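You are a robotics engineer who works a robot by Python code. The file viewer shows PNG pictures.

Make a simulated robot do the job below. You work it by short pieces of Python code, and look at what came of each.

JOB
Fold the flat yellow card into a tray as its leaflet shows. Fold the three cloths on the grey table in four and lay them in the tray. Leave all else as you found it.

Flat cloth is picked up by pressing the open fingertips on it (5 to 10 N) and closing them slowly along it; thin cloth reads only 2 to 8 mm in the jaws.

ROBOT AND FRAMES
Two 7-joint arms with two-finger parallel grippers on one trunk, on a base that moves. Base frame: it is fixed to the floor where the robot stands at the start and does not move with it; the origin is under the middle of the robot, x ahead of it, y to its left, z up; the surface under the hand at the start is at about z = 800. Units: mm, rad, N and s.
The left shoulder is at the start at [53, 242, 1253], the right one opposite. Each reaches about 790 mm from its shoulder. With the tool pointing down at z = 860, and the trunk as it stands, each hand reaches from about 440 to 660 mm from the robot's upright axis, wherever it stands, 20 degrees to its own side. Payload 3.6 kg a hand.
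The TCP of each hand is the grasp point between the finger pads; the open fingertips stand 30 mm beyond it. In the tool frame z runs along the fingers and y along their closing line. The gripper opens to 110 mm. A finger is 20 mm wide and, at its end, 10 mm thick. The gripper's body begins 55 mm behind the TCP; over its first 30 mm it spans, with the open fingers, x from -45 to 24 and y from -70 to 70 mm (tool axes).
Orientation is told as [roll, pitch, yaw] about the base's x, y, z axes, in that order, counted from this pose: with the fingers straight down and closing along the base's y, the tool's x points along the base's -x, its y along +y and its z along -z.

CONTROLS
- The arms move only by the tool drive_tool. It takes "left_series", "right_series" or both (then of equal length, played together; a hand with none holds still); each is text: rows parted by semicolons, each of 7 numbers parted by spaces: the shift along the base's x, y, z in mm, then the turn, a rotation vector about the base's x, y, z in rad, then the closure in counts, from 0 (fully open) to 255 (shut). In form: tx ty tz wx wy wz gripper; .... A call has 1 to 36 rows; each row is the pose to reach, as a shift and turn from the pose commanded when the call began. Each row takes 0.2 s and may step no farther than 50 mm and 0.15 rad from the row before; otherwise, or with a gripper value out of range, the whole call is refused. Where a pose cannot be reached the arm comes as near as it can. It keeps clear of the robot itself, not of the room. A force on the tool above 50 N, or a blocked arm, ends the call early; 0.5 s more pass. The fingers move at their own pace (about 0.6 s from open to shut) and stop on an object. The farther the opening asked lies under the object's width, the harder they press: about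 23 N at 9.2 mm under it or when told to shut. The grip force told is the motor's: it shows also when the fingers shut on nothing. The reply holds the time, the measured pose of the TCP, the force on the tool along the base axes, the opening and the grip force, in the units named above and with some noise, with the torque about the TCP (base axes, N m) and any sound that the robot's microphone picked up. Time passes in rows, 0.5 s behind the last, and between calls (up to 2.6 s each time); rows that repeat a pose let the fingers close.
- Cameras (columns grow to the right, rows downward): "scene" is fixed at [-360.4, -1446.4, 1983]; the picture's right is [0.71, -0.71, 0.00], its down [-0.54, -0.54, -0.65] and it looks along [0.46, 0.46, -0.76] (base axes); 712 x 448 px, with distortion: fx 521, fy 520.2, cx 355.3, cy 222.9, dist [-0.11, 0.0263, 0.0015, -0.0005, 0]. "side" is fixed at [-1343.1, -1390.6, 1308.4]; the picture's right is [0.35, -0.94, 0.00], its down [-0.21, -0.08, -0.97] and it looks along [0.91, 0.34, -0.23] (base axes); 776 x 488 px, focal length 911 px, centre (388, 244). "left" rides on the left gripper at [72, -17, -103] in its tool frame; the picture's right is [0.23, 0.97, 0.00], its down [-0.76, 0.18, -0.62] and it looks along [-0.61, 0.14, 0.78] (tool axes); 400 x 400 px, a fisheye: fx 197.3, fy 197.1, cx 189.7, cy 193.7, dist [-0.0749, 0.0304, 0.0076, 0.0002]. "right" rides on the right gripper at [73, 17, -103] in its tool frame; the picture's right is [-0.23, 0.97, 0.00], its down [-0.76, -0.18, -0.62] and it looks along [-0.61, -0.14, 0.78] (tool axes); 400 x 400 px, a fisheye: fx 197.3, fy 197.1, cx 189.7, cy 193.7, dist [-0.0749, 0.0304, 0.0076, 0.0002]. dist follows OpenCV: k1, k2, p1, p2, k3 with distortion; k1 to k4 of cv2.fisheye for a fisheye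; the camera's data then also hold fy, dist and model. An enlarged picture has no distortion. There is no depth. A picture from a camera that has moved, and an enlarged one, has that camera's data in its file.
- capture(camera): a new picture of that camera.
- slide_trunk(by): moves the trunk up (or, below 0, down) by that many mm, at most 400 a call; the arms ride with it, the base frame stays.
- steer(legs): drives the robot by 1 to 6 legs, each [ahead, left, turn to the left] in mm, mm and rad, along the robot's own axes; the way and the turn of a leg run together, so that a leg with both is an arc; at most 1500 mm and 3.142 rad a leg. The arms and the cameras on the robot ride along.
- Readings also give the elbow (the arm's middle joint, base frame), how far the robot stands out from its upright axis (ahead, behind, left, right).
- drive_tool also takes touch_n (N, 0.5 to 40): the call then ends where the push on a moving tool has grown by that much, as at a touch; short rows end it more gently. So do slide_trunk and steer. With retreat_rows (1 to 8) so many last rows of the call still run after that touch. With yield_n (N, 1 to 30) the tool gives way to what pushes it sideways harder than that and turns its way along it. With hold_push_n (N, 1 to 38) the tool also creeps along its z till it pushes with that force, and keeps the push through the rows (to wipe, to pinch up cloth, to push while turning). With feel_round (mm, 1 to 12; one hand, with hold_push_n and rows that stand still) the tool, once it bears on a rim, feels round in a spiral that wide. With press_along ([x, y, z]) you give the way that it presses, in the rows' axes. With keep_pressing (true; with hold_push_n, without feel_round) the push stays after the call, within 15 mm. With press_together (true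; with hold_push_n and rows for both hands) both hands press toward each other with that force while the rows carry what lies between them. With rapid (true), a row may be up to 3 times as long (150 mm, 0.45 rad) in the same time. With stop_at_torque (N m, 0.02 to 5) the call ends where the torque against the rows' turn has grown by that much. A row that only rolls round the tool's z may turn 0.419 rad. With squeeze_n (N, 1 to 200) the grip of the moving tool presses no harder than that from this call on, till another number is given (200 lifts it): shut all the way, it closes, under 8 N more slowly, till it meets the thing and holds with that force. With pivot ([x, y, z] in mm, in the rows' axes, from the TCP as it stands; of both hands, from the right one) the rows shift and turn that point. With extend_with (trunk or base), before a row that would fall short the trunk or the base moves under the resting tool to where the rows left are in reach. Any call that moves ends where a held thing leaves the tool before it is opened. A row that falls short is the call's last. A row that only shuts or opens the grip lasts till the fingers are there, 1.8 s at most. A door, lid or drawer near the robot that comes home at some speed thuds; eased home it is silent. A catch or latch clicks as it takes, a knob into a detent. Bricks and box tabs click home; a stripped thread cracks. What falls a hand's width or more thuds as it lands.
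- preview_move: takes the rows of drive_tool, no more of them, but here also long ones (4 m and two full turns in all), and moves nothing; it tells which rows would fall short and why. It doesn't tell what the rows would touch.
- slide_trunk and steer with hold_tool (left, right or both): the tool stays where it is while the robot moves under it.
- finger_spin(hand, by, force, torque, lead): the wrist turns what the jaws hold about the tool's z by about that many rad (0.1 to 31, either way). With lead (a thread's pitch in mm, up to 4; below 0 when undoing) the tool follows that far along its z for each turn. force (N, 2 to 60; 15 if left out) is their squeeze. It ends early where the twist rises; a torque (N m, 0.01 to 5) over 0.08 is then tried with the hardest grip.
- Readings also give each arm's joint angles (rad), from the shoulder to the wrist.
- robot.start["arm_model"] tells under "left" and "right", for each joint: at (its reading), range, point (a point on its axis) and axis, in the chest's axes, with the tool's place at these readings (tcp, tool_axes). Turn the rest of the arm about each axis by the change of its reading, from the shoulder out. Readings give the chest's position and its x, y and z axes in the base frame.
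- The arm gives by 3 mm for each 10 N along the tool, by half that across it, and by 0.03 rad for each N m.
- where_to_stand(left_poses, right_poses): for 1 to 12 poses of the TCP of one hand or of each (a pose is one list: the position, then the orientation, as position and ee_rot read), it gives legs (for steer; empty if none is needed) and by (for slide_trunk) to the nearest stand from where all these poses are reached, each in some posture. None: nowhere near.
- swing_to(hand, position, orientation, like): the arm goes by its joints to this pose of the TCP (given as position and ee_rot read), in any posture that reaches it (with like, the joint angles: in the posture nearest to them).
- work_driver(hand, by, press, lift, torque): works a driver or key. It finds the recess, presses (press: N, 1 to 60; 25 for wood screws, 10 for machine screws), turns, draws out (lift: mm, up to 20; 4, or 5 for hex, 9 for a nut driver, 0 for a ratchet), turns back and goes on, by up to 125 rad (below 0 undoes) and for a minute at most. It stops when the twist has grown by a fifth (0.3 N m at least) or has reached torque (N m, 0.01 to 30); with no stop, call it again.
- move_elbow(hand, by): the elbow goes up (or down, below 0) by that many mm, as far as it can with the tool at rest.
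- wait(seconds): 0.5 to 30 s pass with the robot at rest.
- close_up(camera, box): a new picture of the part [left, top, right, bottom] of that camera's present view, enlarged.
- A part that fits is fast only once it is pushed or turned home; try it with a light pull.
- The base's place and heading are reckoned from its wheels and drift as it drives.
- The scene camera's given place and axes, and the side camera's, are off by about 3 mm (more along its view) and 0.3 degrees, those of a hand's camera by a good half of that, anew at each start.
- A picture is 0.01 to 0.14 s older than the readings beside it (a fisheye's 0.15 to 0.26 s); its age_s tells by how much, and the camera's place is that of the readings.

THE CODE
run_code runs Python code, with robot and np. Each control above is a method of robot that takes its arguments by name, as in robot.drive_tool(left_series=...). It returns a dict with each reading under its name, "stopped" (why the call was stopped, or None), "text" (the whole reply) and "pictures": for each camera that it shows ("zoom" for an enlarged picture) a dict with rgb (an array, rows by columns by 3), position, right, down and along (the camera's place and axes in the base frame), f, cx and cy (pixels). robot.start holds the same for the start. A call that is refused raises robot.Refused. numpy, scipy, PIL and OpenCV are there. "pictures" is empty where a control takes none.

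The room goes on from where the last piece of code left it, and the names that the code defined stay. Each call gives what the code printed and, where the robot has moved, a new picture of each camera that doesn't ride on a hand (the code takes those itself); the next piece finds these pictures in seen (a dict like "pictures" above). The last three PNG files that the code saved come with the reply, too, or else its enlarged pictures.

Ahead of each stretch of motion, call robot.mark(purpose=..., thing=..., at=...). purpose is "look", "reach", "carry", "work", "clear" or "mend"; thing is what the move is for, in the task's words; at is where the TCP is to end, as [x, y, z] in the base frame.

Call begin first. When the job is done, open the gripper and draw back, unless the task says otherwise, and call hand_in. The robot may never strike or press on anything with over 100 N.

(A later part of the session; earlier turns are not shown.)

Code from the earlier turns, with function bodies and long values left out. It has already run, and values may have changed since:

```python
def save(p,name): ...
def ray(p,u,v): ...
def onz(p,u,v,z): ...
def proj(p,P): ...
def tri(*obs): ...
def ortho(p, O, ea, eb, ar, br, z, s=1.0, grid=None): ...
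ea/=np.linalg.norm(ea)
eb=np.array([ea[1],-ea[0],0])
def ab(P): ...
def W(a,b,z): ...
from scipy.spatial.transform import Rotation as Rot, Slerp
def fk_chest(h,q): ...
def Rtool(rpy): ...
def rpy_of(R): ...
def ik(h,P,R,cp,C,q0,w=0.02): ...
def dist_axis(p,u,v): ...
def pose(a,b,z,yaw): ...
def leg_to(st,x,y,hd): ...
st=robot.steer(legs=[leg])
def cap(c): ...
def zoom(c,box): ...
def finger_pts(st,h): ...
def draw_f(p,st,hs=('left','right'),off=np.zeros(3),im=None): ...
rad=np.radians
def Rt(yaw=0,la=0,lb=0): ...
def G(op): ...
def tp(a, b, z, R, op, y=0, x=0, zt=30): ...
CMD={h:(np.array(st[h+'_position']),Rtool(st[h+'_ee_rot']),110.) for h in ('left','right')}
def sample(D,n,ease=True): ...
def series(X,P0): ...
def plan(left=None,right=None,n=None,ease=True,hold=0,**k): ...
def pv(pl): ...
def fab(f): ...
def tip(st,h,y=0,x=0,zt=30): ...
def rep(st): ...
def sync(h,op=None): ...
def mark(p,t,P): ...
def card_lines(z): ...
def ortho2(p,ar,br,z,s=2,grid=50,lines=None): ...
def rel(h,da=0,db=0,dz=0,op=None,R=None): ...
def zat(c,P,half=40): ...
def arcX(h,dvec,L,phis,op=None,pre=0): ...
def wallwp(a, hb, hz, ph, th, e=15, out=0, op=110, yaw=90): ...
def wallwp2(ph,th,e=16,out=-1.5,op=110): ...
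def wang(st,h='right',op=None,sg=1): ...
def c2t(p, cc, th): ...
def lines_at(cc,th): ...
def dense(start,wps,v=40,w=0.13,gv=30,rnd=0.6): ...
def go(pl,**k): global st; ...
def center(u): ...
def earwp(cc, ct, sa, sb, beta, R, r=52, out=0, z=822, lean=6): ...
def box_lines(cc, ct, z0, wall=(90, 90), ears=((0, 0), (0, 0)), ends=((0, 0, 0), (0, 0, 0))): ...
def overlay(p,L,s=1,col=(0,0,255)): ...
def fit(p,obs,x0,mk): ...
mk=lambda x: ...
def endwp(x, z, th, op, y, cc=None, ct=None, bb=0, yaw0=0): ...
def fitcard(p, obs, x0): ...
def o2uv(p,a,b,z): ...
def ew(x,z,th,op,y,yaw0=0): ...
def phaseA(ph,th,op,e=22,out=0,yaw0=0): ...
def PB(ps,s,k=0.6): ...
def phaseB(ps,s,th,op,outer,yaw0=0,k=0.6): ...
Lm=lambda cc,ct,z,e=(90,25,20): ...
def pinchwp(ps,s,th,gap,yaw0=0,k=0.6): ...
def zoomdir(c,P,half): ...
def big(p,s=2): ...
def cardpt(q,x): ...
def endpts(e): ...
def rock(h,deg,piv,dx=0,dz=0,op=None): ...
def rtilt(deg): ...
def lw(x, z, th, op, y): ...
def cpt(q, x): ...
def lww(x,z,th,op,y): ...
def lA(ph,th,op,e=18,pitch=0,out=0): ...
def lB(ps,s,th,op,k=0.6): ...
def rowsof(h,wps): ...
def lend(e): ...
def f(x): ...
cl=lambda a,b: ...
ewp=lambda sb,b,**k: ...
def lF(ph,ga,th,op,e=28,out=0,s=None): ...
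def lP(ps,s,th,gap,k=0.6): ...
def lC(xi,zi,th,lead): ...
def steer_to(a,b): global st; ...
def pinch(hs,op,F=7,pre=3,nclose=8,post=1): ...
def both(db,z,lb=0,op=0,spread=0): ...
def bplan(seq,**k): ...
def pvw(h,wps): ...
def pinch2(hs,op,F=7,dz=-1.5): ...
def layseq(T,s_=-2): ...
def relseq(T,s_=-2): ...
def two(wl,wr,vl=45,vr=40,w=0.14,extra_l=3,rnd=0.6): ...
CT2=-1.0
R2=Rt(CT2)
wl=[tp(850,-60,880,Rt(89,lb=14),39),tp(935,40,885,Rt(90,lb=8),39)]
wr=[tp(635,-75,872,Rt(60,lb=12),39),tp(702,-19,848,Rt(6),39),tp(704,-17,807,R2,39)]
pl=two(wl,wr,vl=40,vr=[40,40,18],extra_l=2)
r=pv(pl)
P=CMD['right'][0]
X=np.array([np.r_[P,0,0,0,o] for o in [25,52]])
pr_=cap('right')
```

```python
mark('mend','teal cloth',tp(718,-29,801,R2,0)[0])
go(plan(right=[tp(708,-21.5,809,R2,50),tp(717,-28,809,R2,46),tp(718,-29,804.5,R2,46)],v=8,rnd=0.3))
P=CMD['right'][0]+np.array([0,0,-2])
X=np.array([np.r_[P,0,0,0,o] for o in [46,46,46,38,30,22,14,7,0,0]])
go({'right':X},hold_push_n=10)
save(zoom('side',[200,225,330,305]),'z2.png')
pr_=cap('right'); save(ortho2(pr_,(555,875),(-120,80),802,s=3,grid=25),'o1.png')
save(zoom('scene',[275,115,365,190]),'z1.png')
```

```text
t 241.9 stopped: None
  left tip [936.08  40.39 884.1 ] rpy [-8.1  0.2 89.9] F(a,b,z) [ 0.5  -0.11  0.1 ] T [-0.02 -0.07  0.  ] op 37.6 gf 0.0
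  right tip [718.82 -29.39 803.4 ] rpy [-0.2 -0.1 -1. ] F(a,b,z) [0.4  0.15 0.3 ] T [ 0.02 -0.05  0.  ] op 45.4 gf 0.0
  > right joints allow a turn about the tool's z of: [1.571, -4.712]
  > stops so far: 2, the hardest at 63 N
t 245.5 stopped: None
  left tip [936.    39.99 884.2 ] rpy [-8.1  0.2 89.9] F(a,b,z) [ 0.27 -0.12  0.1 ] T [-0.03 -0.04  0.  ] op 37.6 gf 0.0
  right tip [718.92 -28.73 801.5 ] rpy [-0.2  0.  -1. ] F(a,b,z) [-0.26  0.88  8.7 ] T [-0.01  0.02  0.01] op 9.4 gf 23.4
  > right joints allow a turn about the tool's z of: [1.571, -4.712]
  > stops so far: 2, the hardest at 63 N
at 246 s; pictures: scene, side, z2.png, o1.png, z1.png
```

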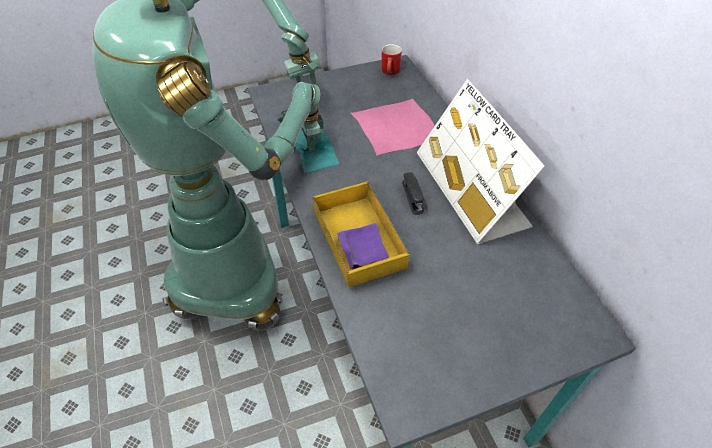

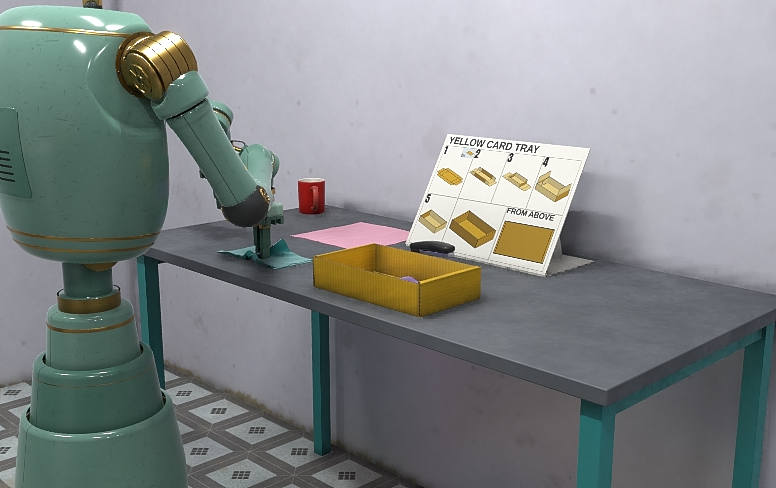

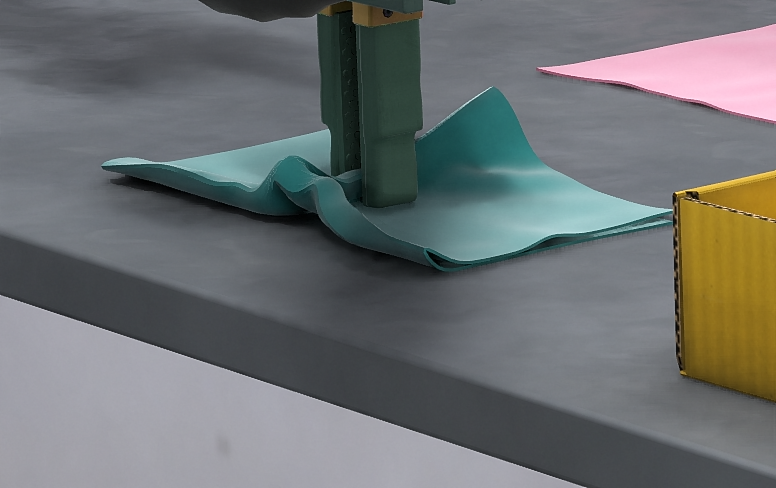

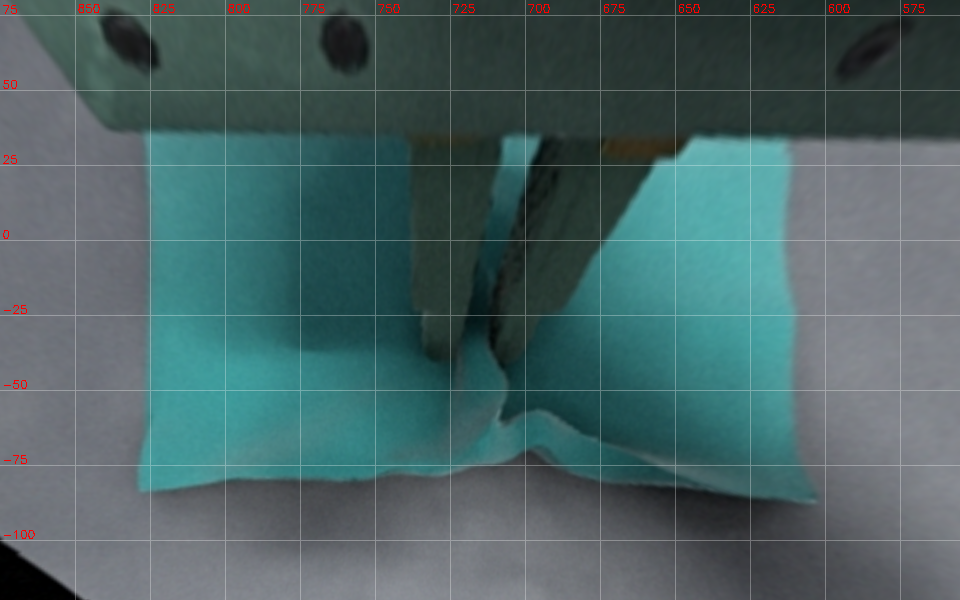

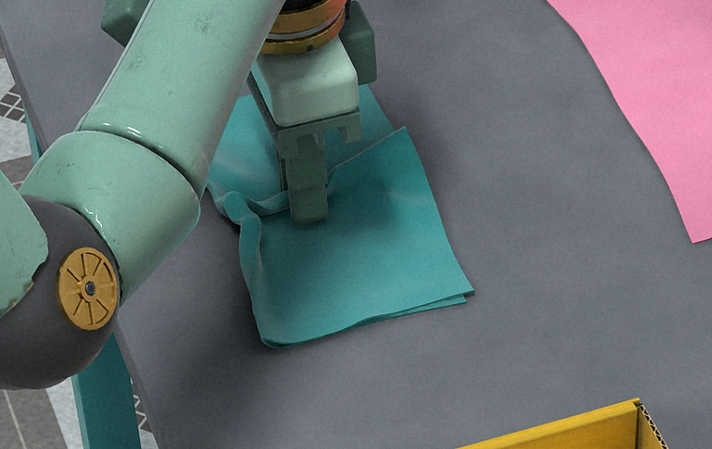

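```python
mark('work','teal cloth',tp(719,-29,865,R2,0)[0])
P,R_,o=CMD['right']; CMD['right']=(P+np.array([0,0,-2.5]),R_,0)
go(plan(right=[tp(719,-29,865,R2,0)],v=14))
save(zoom('side',[200,205,335,295]),'z2.png')
save(zoom('scene',[275,110,375,190]),'z1.png')
pr_=cap('right'); save(big(pr_,2),'h.png')
```

```text
resync right [-0.04 -0.58 -1.6 ]
t 247.2 stopped: None
  left tip [936.08  40.39 883.9 ] rpy [-8.1  0.2 89.9] F(a,b,z) [ 0.23 -0.21 -0.2 ] T [-0.05 -0.03 -0.01] op 37.6 gf 0.0
  right tip [718.9  -29.58 863.4 ] rpy [-0.1  0.  -0.9] F(a,b,z) [ 0.27 -0.12  0.  ] T [-0.01 -0.02  0.01] op 9.1 gf 22.6
  > right joints allow a turn about the tool's z of: [0.873, -5.061]
  > stops so far: 2, the hardest at 63 N
at 247 s; pictures: scene, side, z2.png, z1.png, h.png
```

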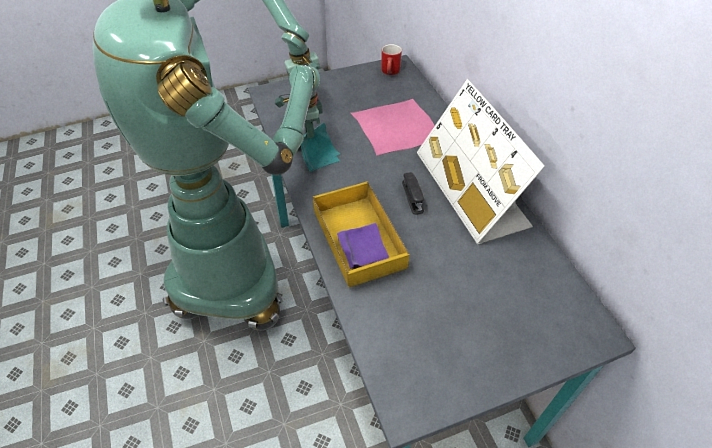

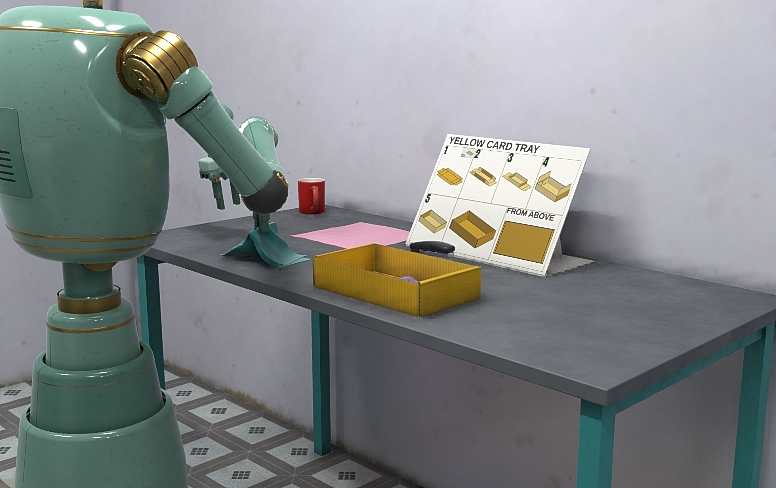

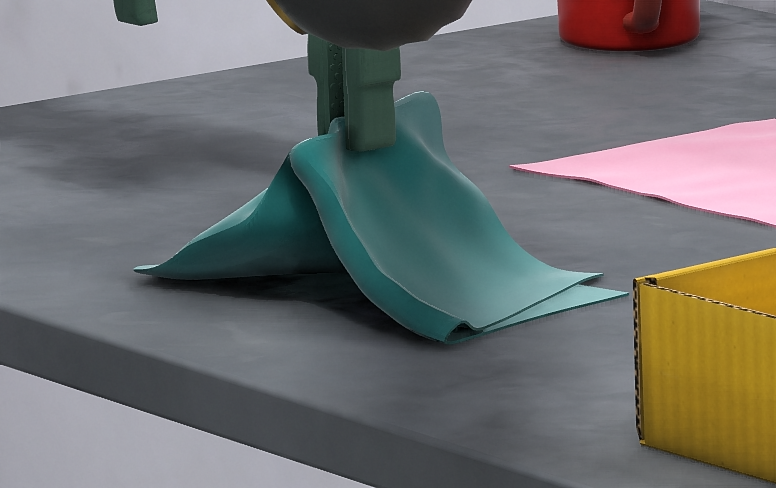

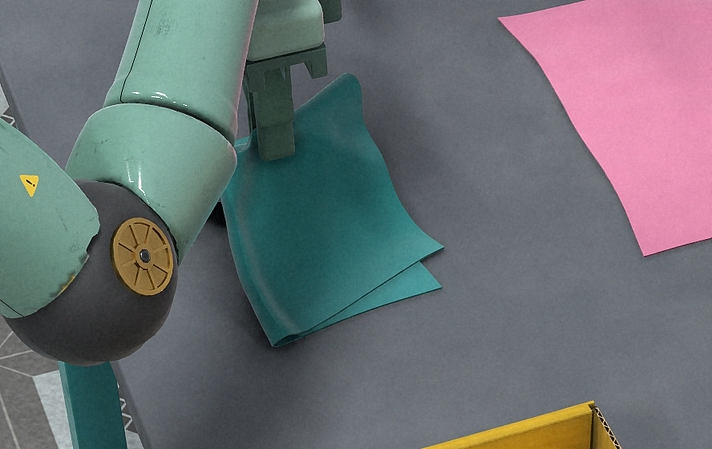

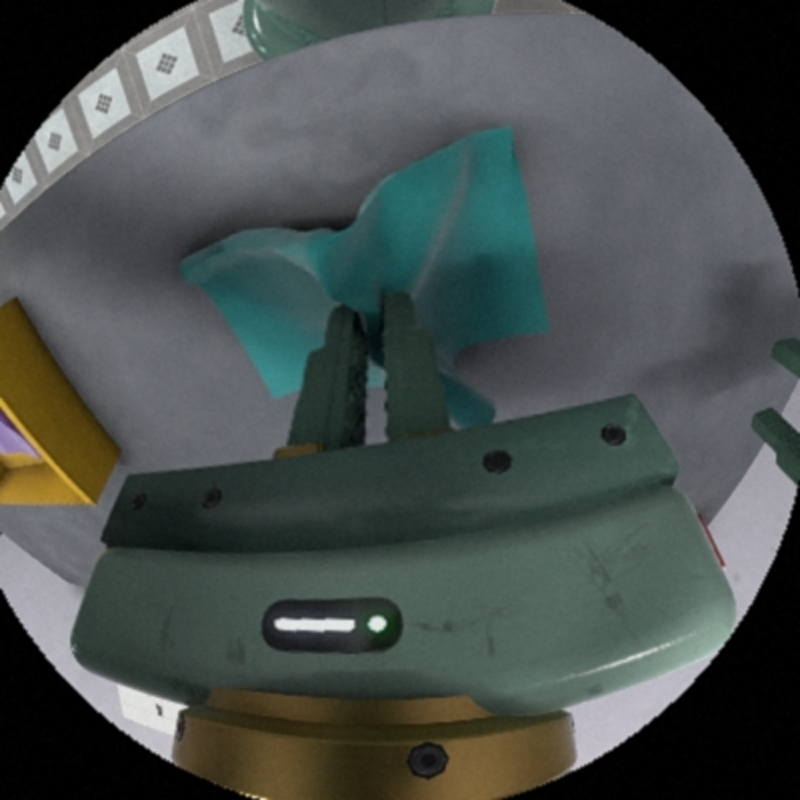

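```python
save(zoom('side',[225,215,305,272]),'z2.png')
pl_=cap('left'); save(big(pl_,2),'z1.png')
zz=zoom('right',[120,90,280,250]); save(zz,'h.png')
```

```text
at 247 s; pictures: z2.png, z1.png, h.png
```

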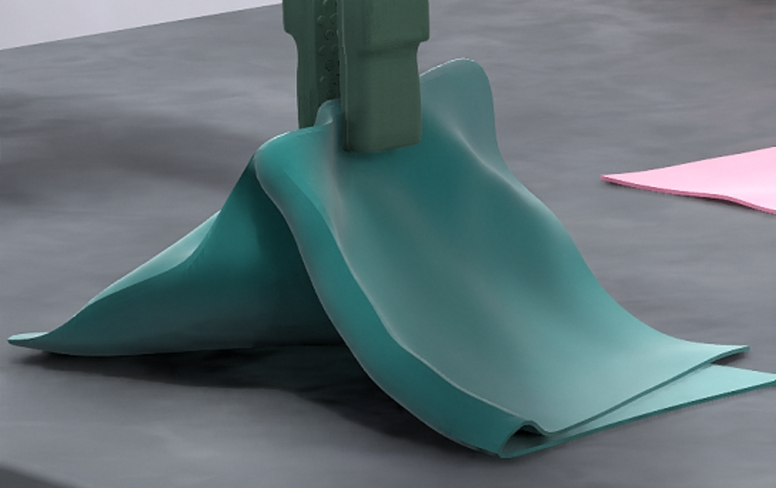

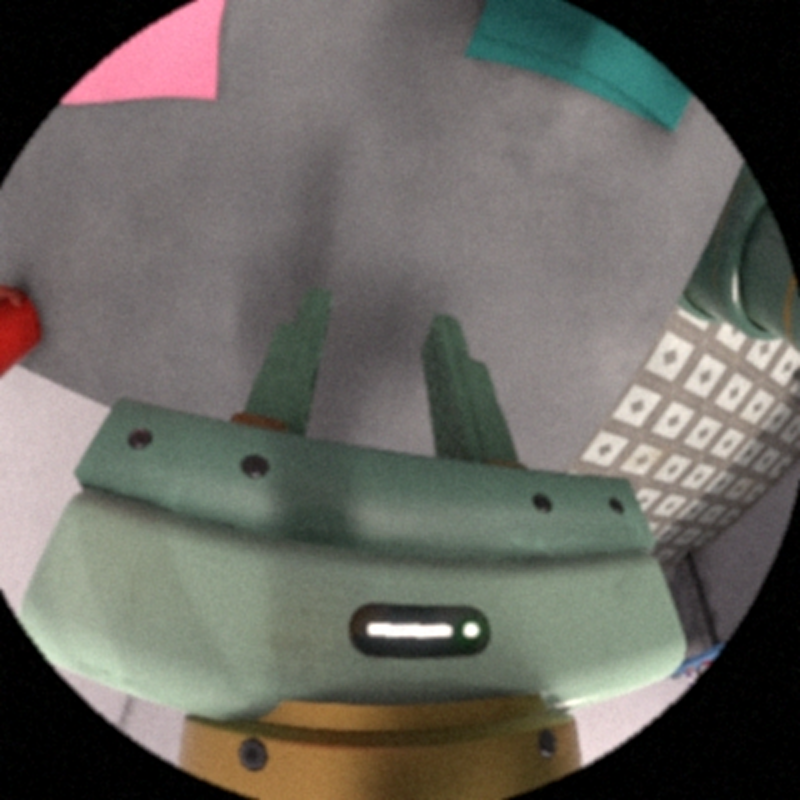

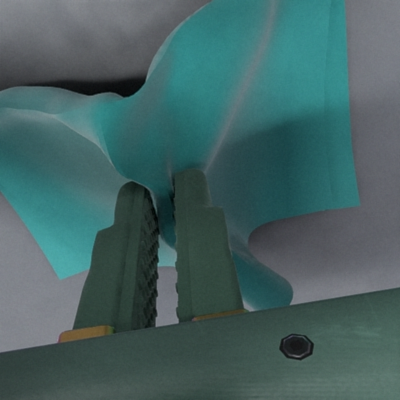

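```python
mark('mend','teal cloth',tp(719,-29,828,R2,0)[0])
go(plan(right=[tp(719,-29,828,R2,0)],v=9))
save(zoom('side',[215,220,320,290]),'z2.png')
save(zoom('scene',[275,110,375,190]),'z1.png')
pr_=cap('right'); save(ortho2(pr_,(555,875),(-120,80),802,s=3,grid=25),'o1.png')
```

```text
t 249.0 stopped: None
  left tip [935.99  40.43 884.  ] rpy [-8.1  0.2 89.9] F(a,b,z) [ 0.45  0.02 -0.1 ] T [-0.02 -0.06 -0.02] op 37.6 gf 0.1
  right tip [718.35 -28.94 828.  ] rpy [ 0.2  0.  -1. ] F(a,b,z) [0.17 0.14 0.2 ] T [ 0.04 -0.01  0.  ] op 9.0 gf 23.1
  > right joints allow a turn about the tool's z of: [1.396, -4.887]
  > stops so far: 2, the hardest at 63 N
at 249 s; pictures: scene, side, z2.png, z1.png, o1.png
```

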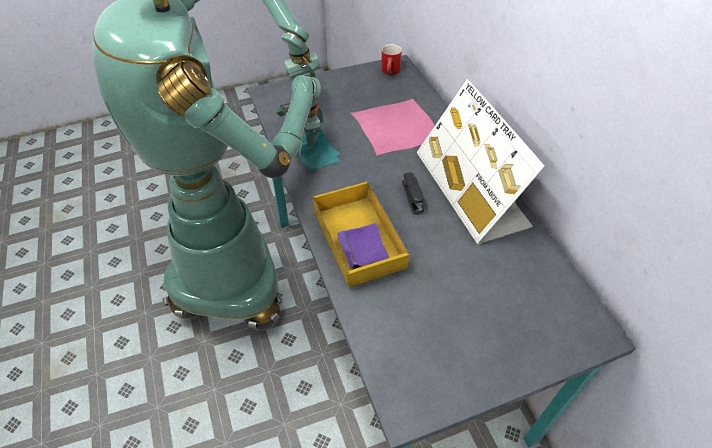

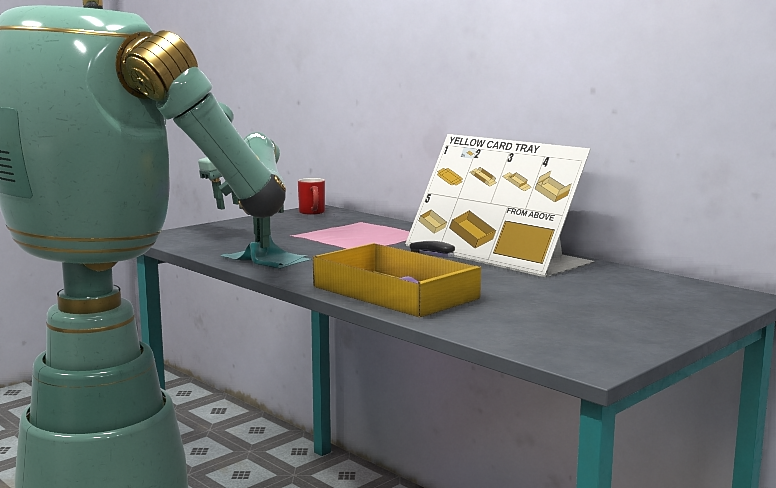

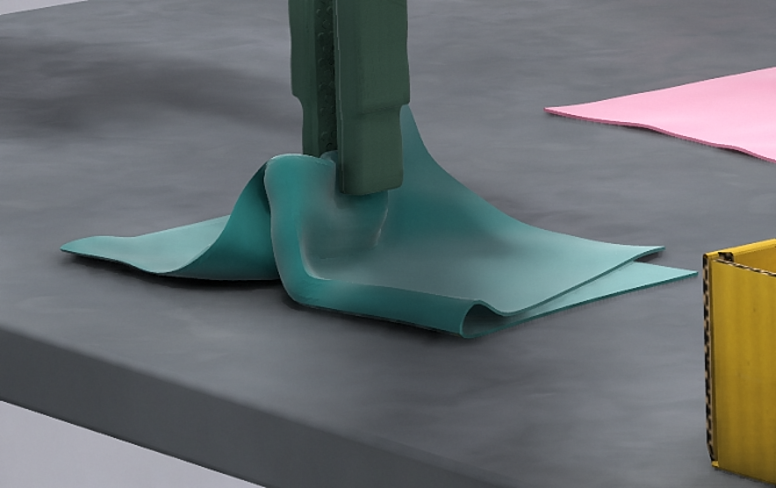

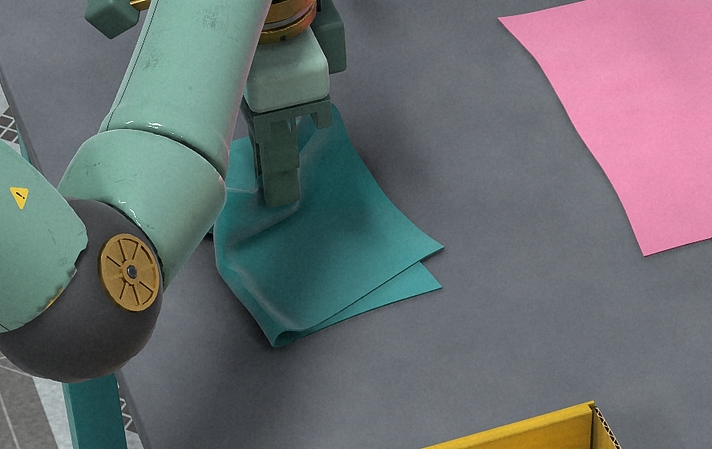

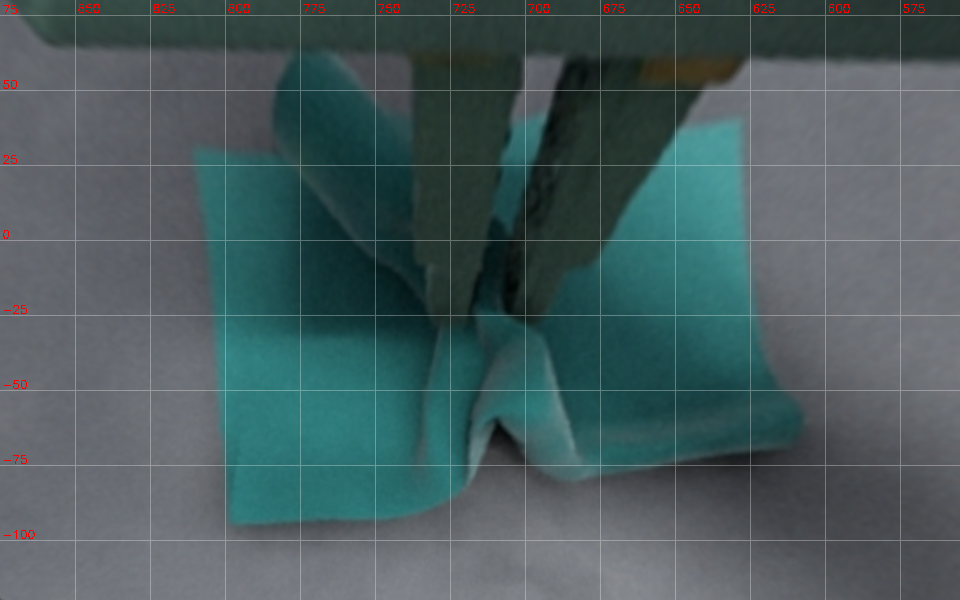

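```python
mark('mend','teal cloth',tp(717,-29,802,R2,0)[0])
go(plan(right=[tp(718.5,-29,826,R2,26),tp(717,-29,812,R2,30),tp(717,-29,804,R2,30)],v=8,gv=14,rnd=0.3))
save(zoom('side',[215,220,320,290]),'z0.png')
P=CMD['right'][0]+np.array([0,0,-1.5])
X=np.array([np.r_[P,0,0,0,o] for o in [30,30,40,50,60,70,80,90,100,110]])
go({'right':X},hold_push_n=6)
save(zoom('side',[200,225,330,305]),'z2.png')
save(zoom('scene',[275,110,375,190]),'z1.png')
pr_=cap('right'); save(ortho2(pr_,(555,875),(-120,80),802,s=3,grid=25),'o1.png')
```

```text
t 251.0 stopped: None
  left tip [935.89  40.48 883.6 ] rpy [-8.1  0.2 89.9] F(a,b,z) [ 0.13  0.05 -0.2 ] T [-0.   -0.03 -0.01] op 37.6 gf 0.1
  right tip [716.51 -28.64 804.2 ] rpy [ 0.3  0.2 -1. ] F(a,b,z) [0.57 0.29 2.6 ] T [0.04 0.04 0.  ] op 28.3 gf 0.3
  > right joints allow a turn about the tool's z of: [1.571, -4.712]
  > stops so far: 2, the hardest at 63 N
t 253.7 stopped: None
  left tip [935.82  40.07 884.1 ] rpy [-8.1  0.2 89.9] F(a,b,z) [ 0.41 -0.07  0.  ] T [-0.02 -0.06 -0.01] op 37.6 gf 0.1
  right tip [717.02 -28.52 803.  ] rpy [ 0.6  0.1 -1.1] F(a,b,z) [-1.19  0.76  7.  ] T [ 0.01  0.24 -0.01] op 109.6 gf 0.1
  > right joints allow a turn about the tool's z of: [1.571, -4.712]
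  > stops so far: 2, the hardest at 63 N
at 254 s; pictures: scene, side, z2.png, z1.png, o1.png
```

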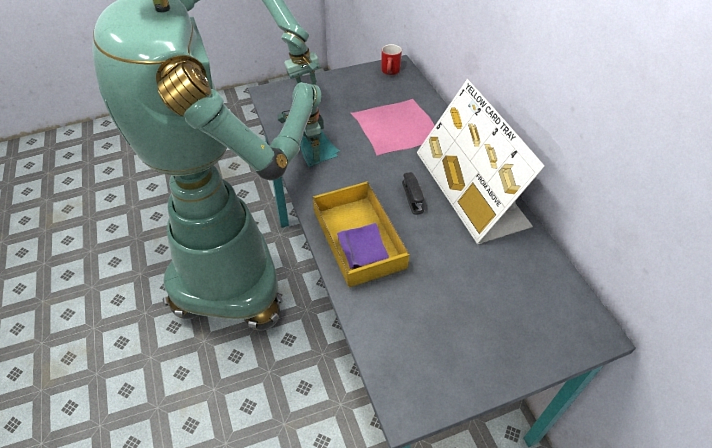

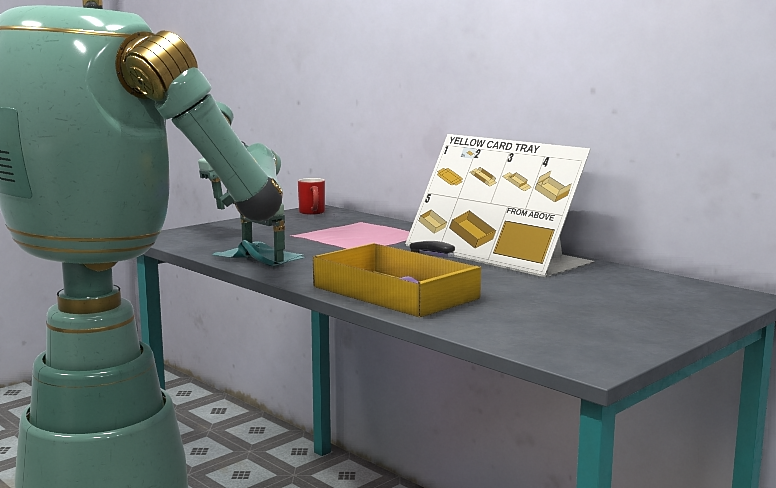

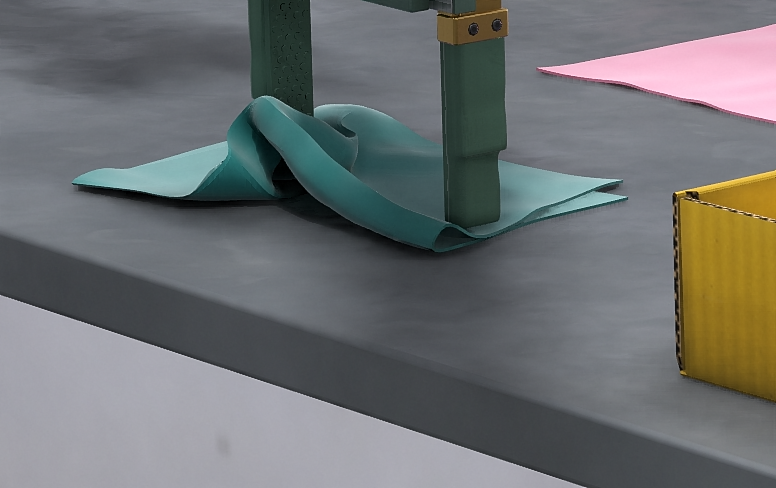

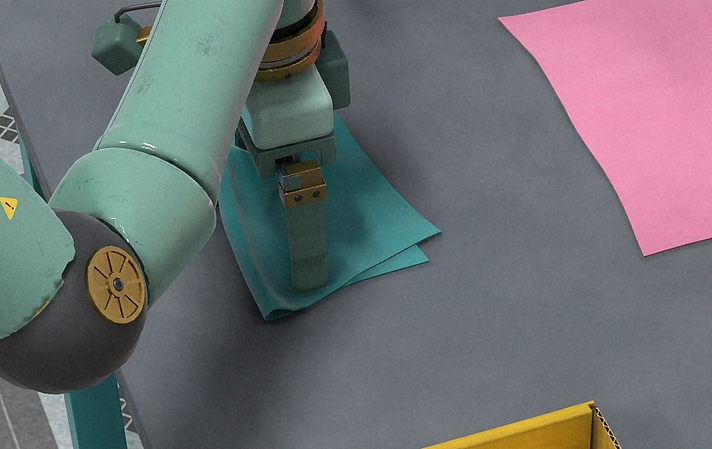

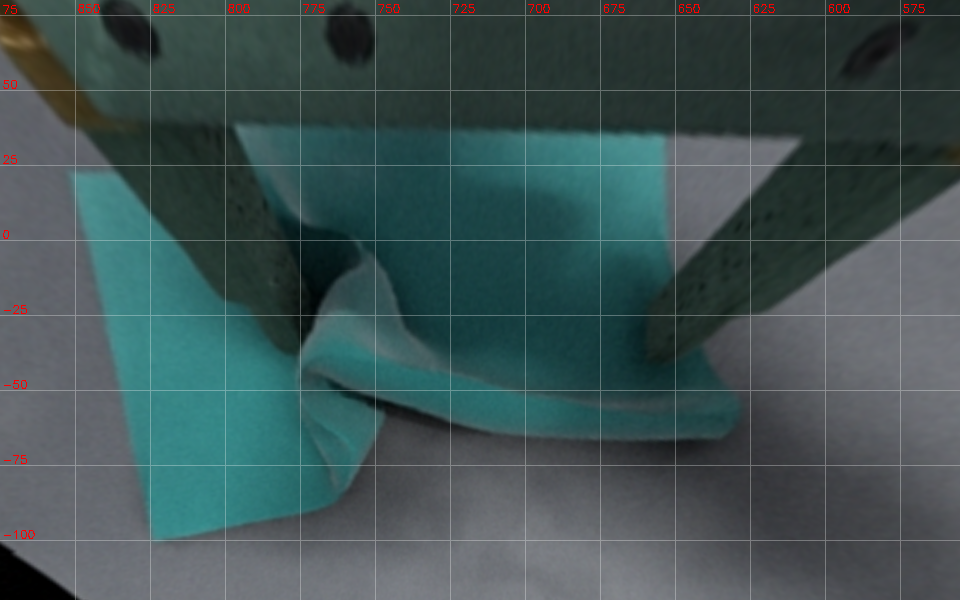

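```python
zs=zoom('scene',[275,110,375,190])
for nm,(u,v) in dict(top=(441,232),low=(429,261),spine=(268,320)).items(): print(nm,ab(onz(zs,u,v,802)).round(0))
pl_=cap('left'); save(ortho2(pl_,(700,950),(-130,100),801,s=2.5,grid=25),'o2.png')
print(st['left_joint angles'],st['right_joint angles'])
```

```text
top [675.  54. 802.]
low [653.  38. 802.]
spine [637. -69. 802.]
[1.791, 0.49, -2.244, 1.784, -2.042, 1.061, -0.497] [0.613, 0.237, -0.939, 1.644, 1.333, -2.185, 1.74]
at 254 s; pictures: o2.png
```

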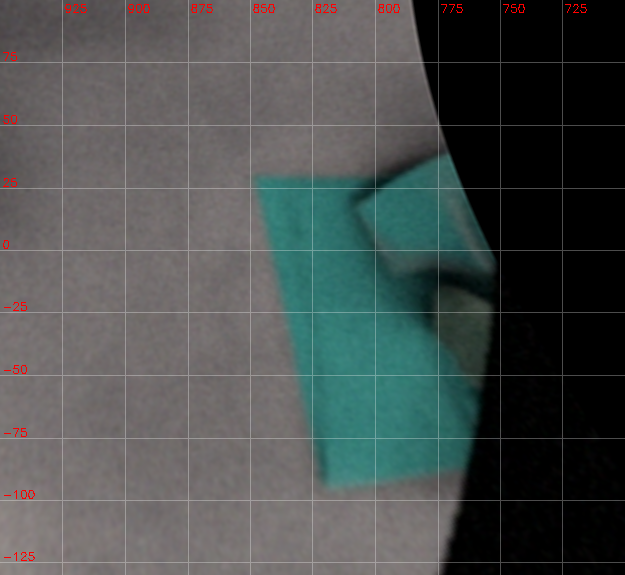

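```python
TH=12
def Rr(th,yaw,la=0,lb=0): return Rot.from_rotvec([0,0,rad(th)]).as_matrix()@Rt(yaw,la=la,lb=lb)
RL=Rr(TH,90,la=-12); RR=Rr(TH,90,la=12)
wr=[tp(717,-28.5,845,R2,110),tp(690,-20,858,Rt(45,la=6),70),tp(667,-10,845,Rr(TH,85,la=12),40),tp(666,-10,809,RR,40)]
wl=[tp(915,20,880,Rt(93,lb=5,la=-4),40),tp(815,-35,842,RL,40),tp(811,-37,808,RL,40)]
DR=dense(CMD['right'],wr,v=[22,40,40,18],w=0.14,gv=25,rnd=0.5); DL=dense(CMD['left'],wl,v=[6,20,14],w=0.14,rnd=0.8)
n=int(np.ceil(DR[1]+1.5))
pl={'left':sample(DL[0],n),'right':sample(DR[0],n)}
def tiprow(h,x):
    R=Rot.from_rotvec(x[3:6]).as_matrix()@CMD[h][1]; return x[:3],R
def bodypts(P,R,h):
    g=np.array([[x,y,z] for x in (-45,-10,24) for y in (-70,-35,0,35,70) for z in (-55,-85,-115)]+[[45*np.cos(t),45*np.sin(t),z] for t in np.arange(0,6.28,0.785) for z in (-130,-170,-210)]+[[72+dx,(-17 if h=='left' else 17)+dy,-103+dz] for dx in (-15,25) for dy in (-20,20) for dz in (-30,10)],float)
    return P+g@R.T
def gap(pl):
    o=[]
    for xl,xr in zip(pl['left'],pl['right']):
        A=bodypts(*tiprow('left',xl),'left'); B_=bodypts(*tiprow('right',xr),'right')
        o.append(np.linalg.norm(A[:,None]-B_[None],axis=2).min())
    return np.round(o)
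print(gap(pl)); r=pv(pl)
```

```text
[73. 59. 51. 50. 52. 56. 59. 61. 63. 65. 63. 60. 59. 60. 59. 60. 60. 61.]
18 rows: every row is in reach
at 254 s; pictures: scene, side
```

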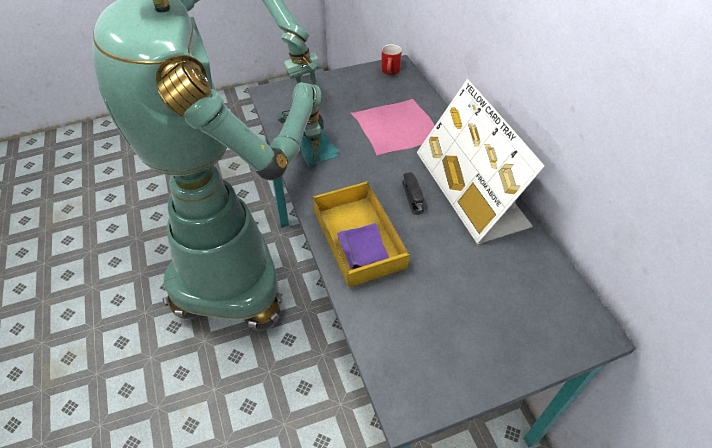

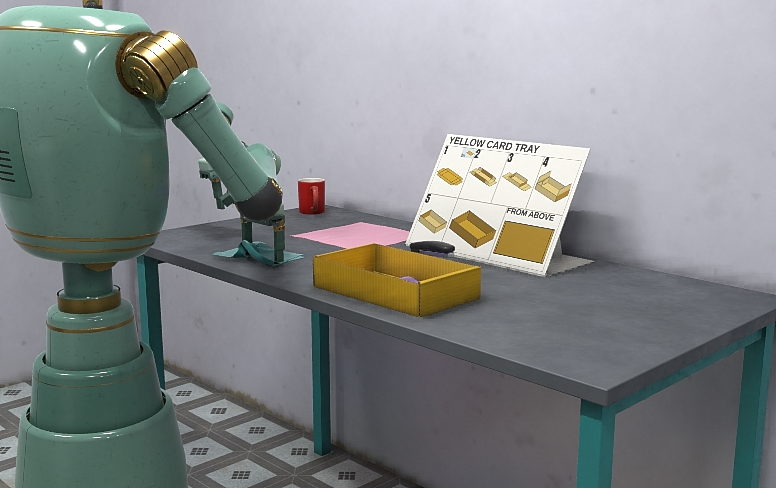

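```python
mark('mend','teal cloth',wr[-1][0])
go(pl)
save(zoom('side',[190,220,330,305]),'z2.png')
pr_=cap('right'); save(ortho2(pr_,(580,830),(-130,100),801,s=2.5,grid=25),'o1.png')
pl_=cap('left'); save(ortho2(pl_,(650,900),(-130,100),801,s=2.5,grid=25),'o2.png')
```

```text
resync right [ 0.14 -0.73 -1.74]
t 257.7 stopped: None
  left tip [811.43 -36.83 806.98] rpy [  0.   12.2 101.8] F(a,b,z) [ 0.27 -0.12  0.2 ] T [-0.01 -0.03  0.  ] op 40.6 gf 0.1
  right tip [666.08 -10.51 807.24] rpy [ -0.4 -11.8 102. ] F(a,b,z) [ 0.41 -0.07  0.4 ] T [-0.02 -0.05  0.01] op 41.3 gf 0.0
  > left joints allow a turn about the tool's z of: [3.316, -3.665]
  > right joints allow a turn about the tool's z of: [3.491, -2.618]
  > stops so far: 2, the hardest at 63 N
at 258 s; pictures: scene, side, z2.png, o1.png, o2.png
```

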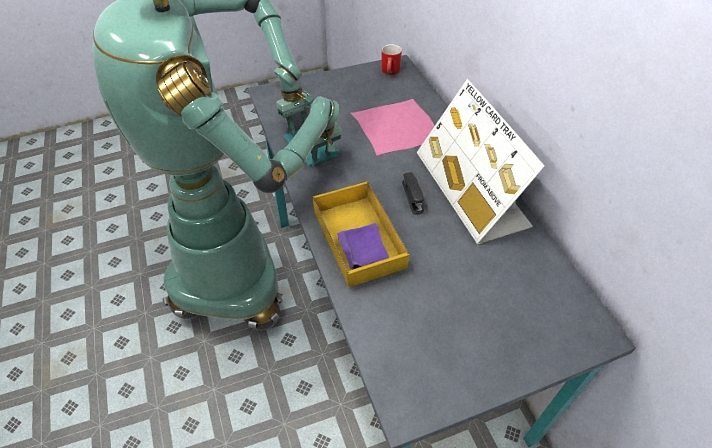

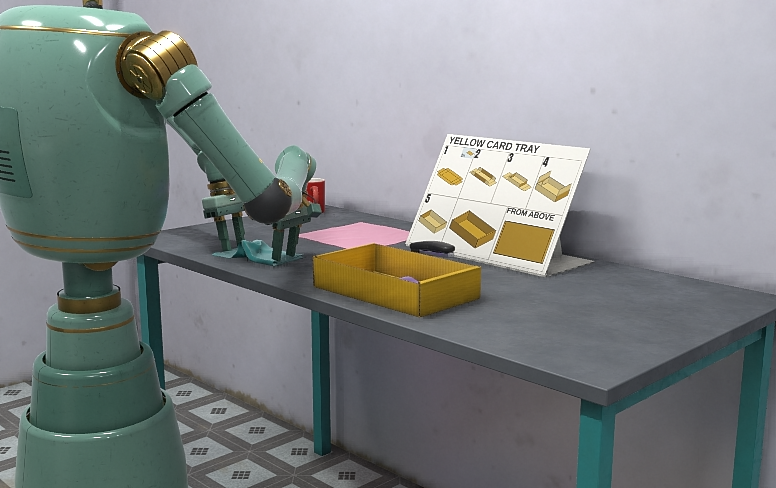

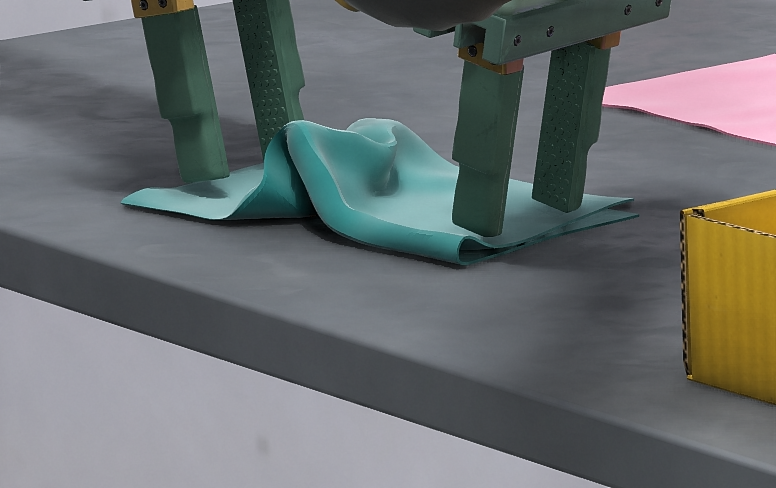

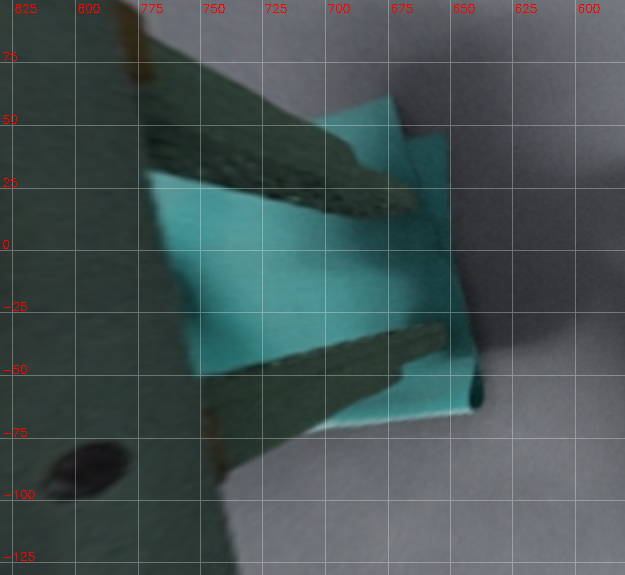

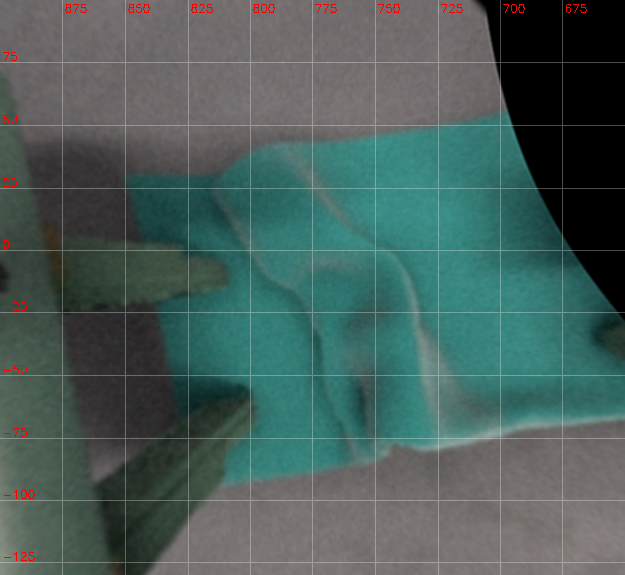

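```python
u=-np.cos(rad(TH))*ea+np.sin(rad(TH))*eb
mark('mend','teal cloth',CMD['right'][0]+u*76)
go({'left':np.array([np.r_[CMD['left'][0]+u*6+[0,0,-2],0,0,0,40]]),'right':np.array([np.r_[CMD['right'][0]-u*8+[0,0,-2],0,0,0,40]])})
ds=[0,0,4,12,22,32,42,52,61,69,76,81,84]
XL=np.array([np.r_[CMD['left'][0]+[0,0,-1],0,0,0,40] for d in ds]); XR=np.array([np.r_[CMD['right'][0]+u*d+[0,0,-1],0,0,0,40] for d in ds])
go({'left':XL,'right':XR},hold_push_n=5)
save(zoom('side',[190,220,330,305]),'z2.png')
pr_=cap('right'); save(ortho2(pr_,(530,780),(-130,100),801,s=2.5,grid=25),'o1.png')
pl_=cap('left'); save(ortho2(pl_,(650,900),(-130,100),801,s=2.5,grid=25),'o2.png')
```

```text
t 258.6 stopped: None
  left tip [805.88 -35.54 805.08] rpy [  0.   12.2 101.8] F(a,b,z) [ 0.27 -0.12  0.2 ] T [-0.03 -0.03  0.  ] op 40.6 gf 0.1
  right tip [673.5  -11.63 805.47] rpy [ -0.6 -12.1 102. ] F(a,b,z) [-0.18  0.08  0.3 ] T [-0.    0.02  0.01] op 38.2 gf 0.2
  > left joints allow a turn about the tool's z of: [3.316, -3.665]
  > right joints allow a turn about the tool's z of: [3.491, -2.618]
  > stops so far: 2, the hardest at 63 N
t 262.0 stopped: None
  left tip [803.84 -35.5  803.04] rpy [ -0.1  12.7 101.7] F(a,b,z) [-2.44 -0.55  4.8 ] T [-0.12 -0.11  0.01] op 37.3 gf 0.2
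  right tip [595.36   5.24 803.14] rpy [ -0.5 -12.7 101.9] F(a,b,z) [ 5.7  -0.48  9.4 ] T [ 0.13  0.05 -0.11] op 40.5 gf 0.0
  > left joints allow a turn about the tool's z of: [3.316, -3.665]
  > right joints allow a turn about the tool's z of: [3.491, -2.443]
  > stops so far: 2, the hardest at 63 N
at 262 s; pictures: scene, side, z2.png, o1.png, o2.png
```

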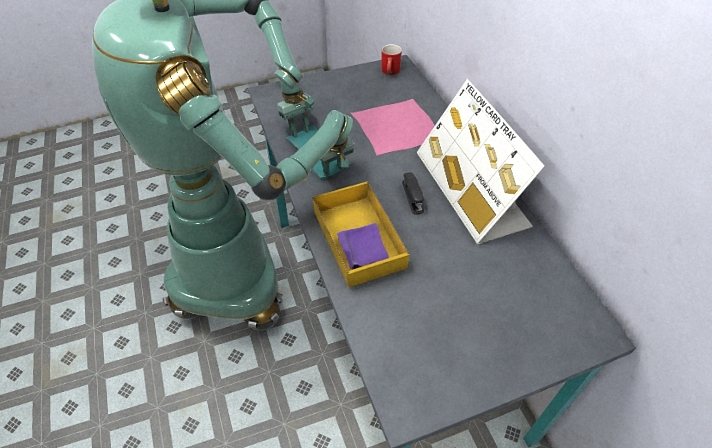

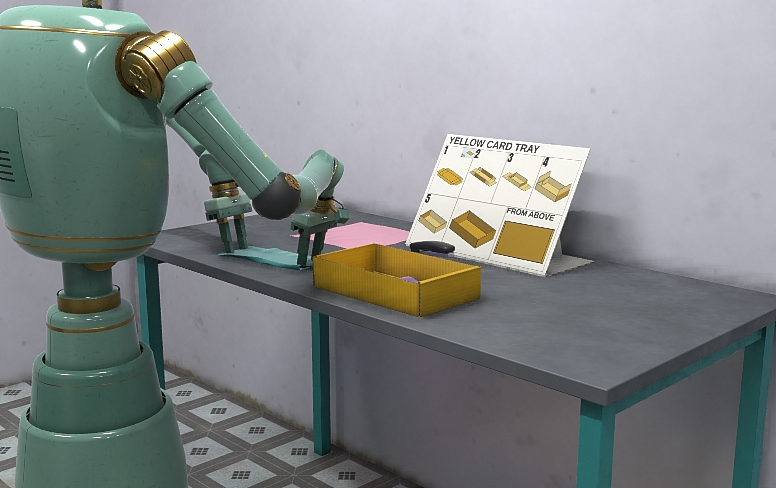

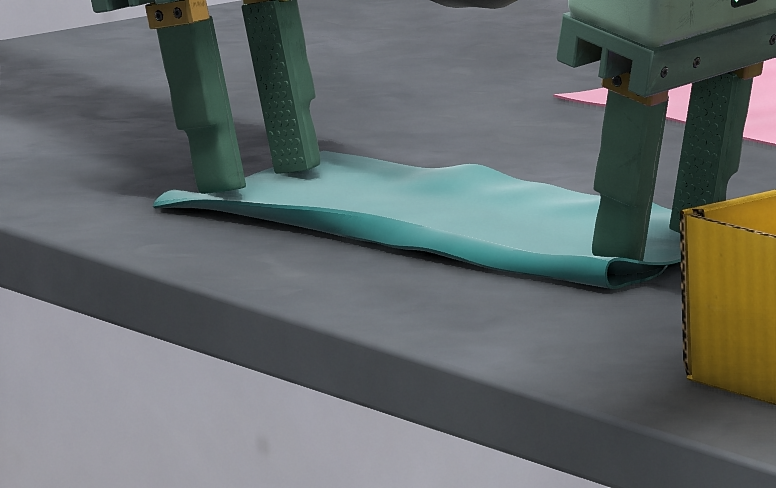

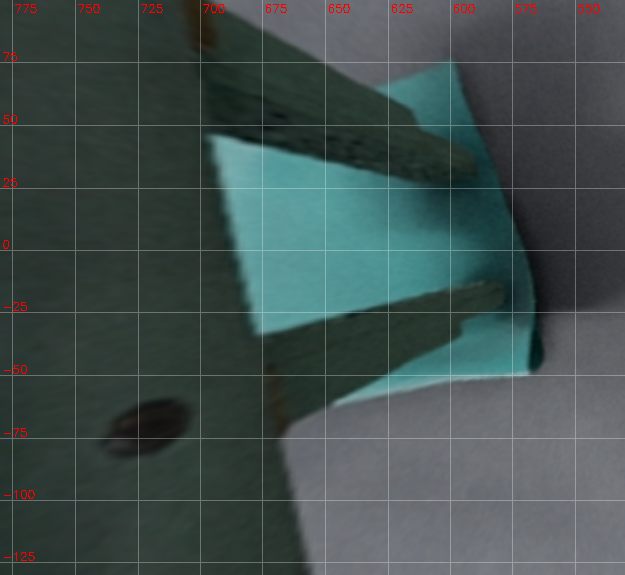

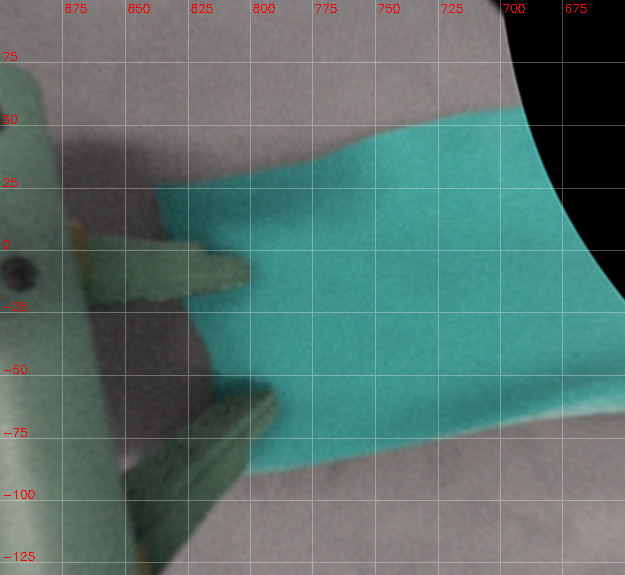

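```python
CT2=12.5; R2=Rt(CT2)
tl=tip(st,'left'); tr=tip(st,'right')
for h in CMD:
    P,R_,o=CMD[h]; CMD[h]=(P+np.array([0,0,-1.5]),R_,o)
wl=[tp(tl[0],tl[1],828,RL,40),tp(860,-15,868,Rt(96,la=-6),39),tp(935,40,885,Rt(90,lb=8),39)]
wr=[tp(tr[0],tr[1],828,RR,40),tp(625,0,850,Rt(70,la=6),42),tp(698,-16,842,Rt(18),44),tp(701,-17,810,R2,44)]
pl=two(wl,wr,vl=[16,35,40],vr=[16,40,40,18],extra_l=2,rnd=0.5)
print(gap(pl)); r=pv(pl)
if 'every row is in reach' in r['text'] and gap(pl).min()>35:
    mark('mend','teal cloth',wr[-1][0])
    go(pl)
    save(zoom('side',[190,220,330,305]),'z2.png')
    save(zoom('scene',[275,110,375,190]),'z1.png')
    pr_=cap('right')
    ea2=np.cos(rad(CT2))*ea-np.sin(rad(CT2))*eb; eb2=np.sin(rad(CT2))*ea+np.cos(rad(CT2))*eb
    t_=tip(st,'right'); save(ortho(pr_,W(t_[0],t_[1],0),ea2,eb2,(-160,160),(-100,100),802,3,25),'o1.png')
```

```text
[127. 126. 128. 136. 143. 154. 160. 150. 131. 113.  97.  82.  70.  68.
  75.  79.]
16 rows: every row is in reach
resync right [-2.14  0.52 -2.6 ]
t 265.7 stopped: None
  left tip [936.2   39.85 884.09] rpy [-7.9 -0.4 90.3] F(a,b,z) [ 0.42 -0.52  0.2 ] T [-0.08 -0.06 -0.01] op 40.2 gf 0.2
  right tip [698.77 -16.89 807.4 ] rpy [-0.   0.8 12.6] F(a,b,z) [0.  0.  0.2] T [ 0.01 -0.    0.01] op 44.6 gf 0.1
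  > left joints allow a turn about the tool's z of: [2.618, -4.014]
  > right joints allow a turn about the tool's z of: [1.745, -4.538]
  > stops so far: 2, the hardest at 63 N
at 266 s; pictures: scene, side, z2.png, z1.png, o1.png
```

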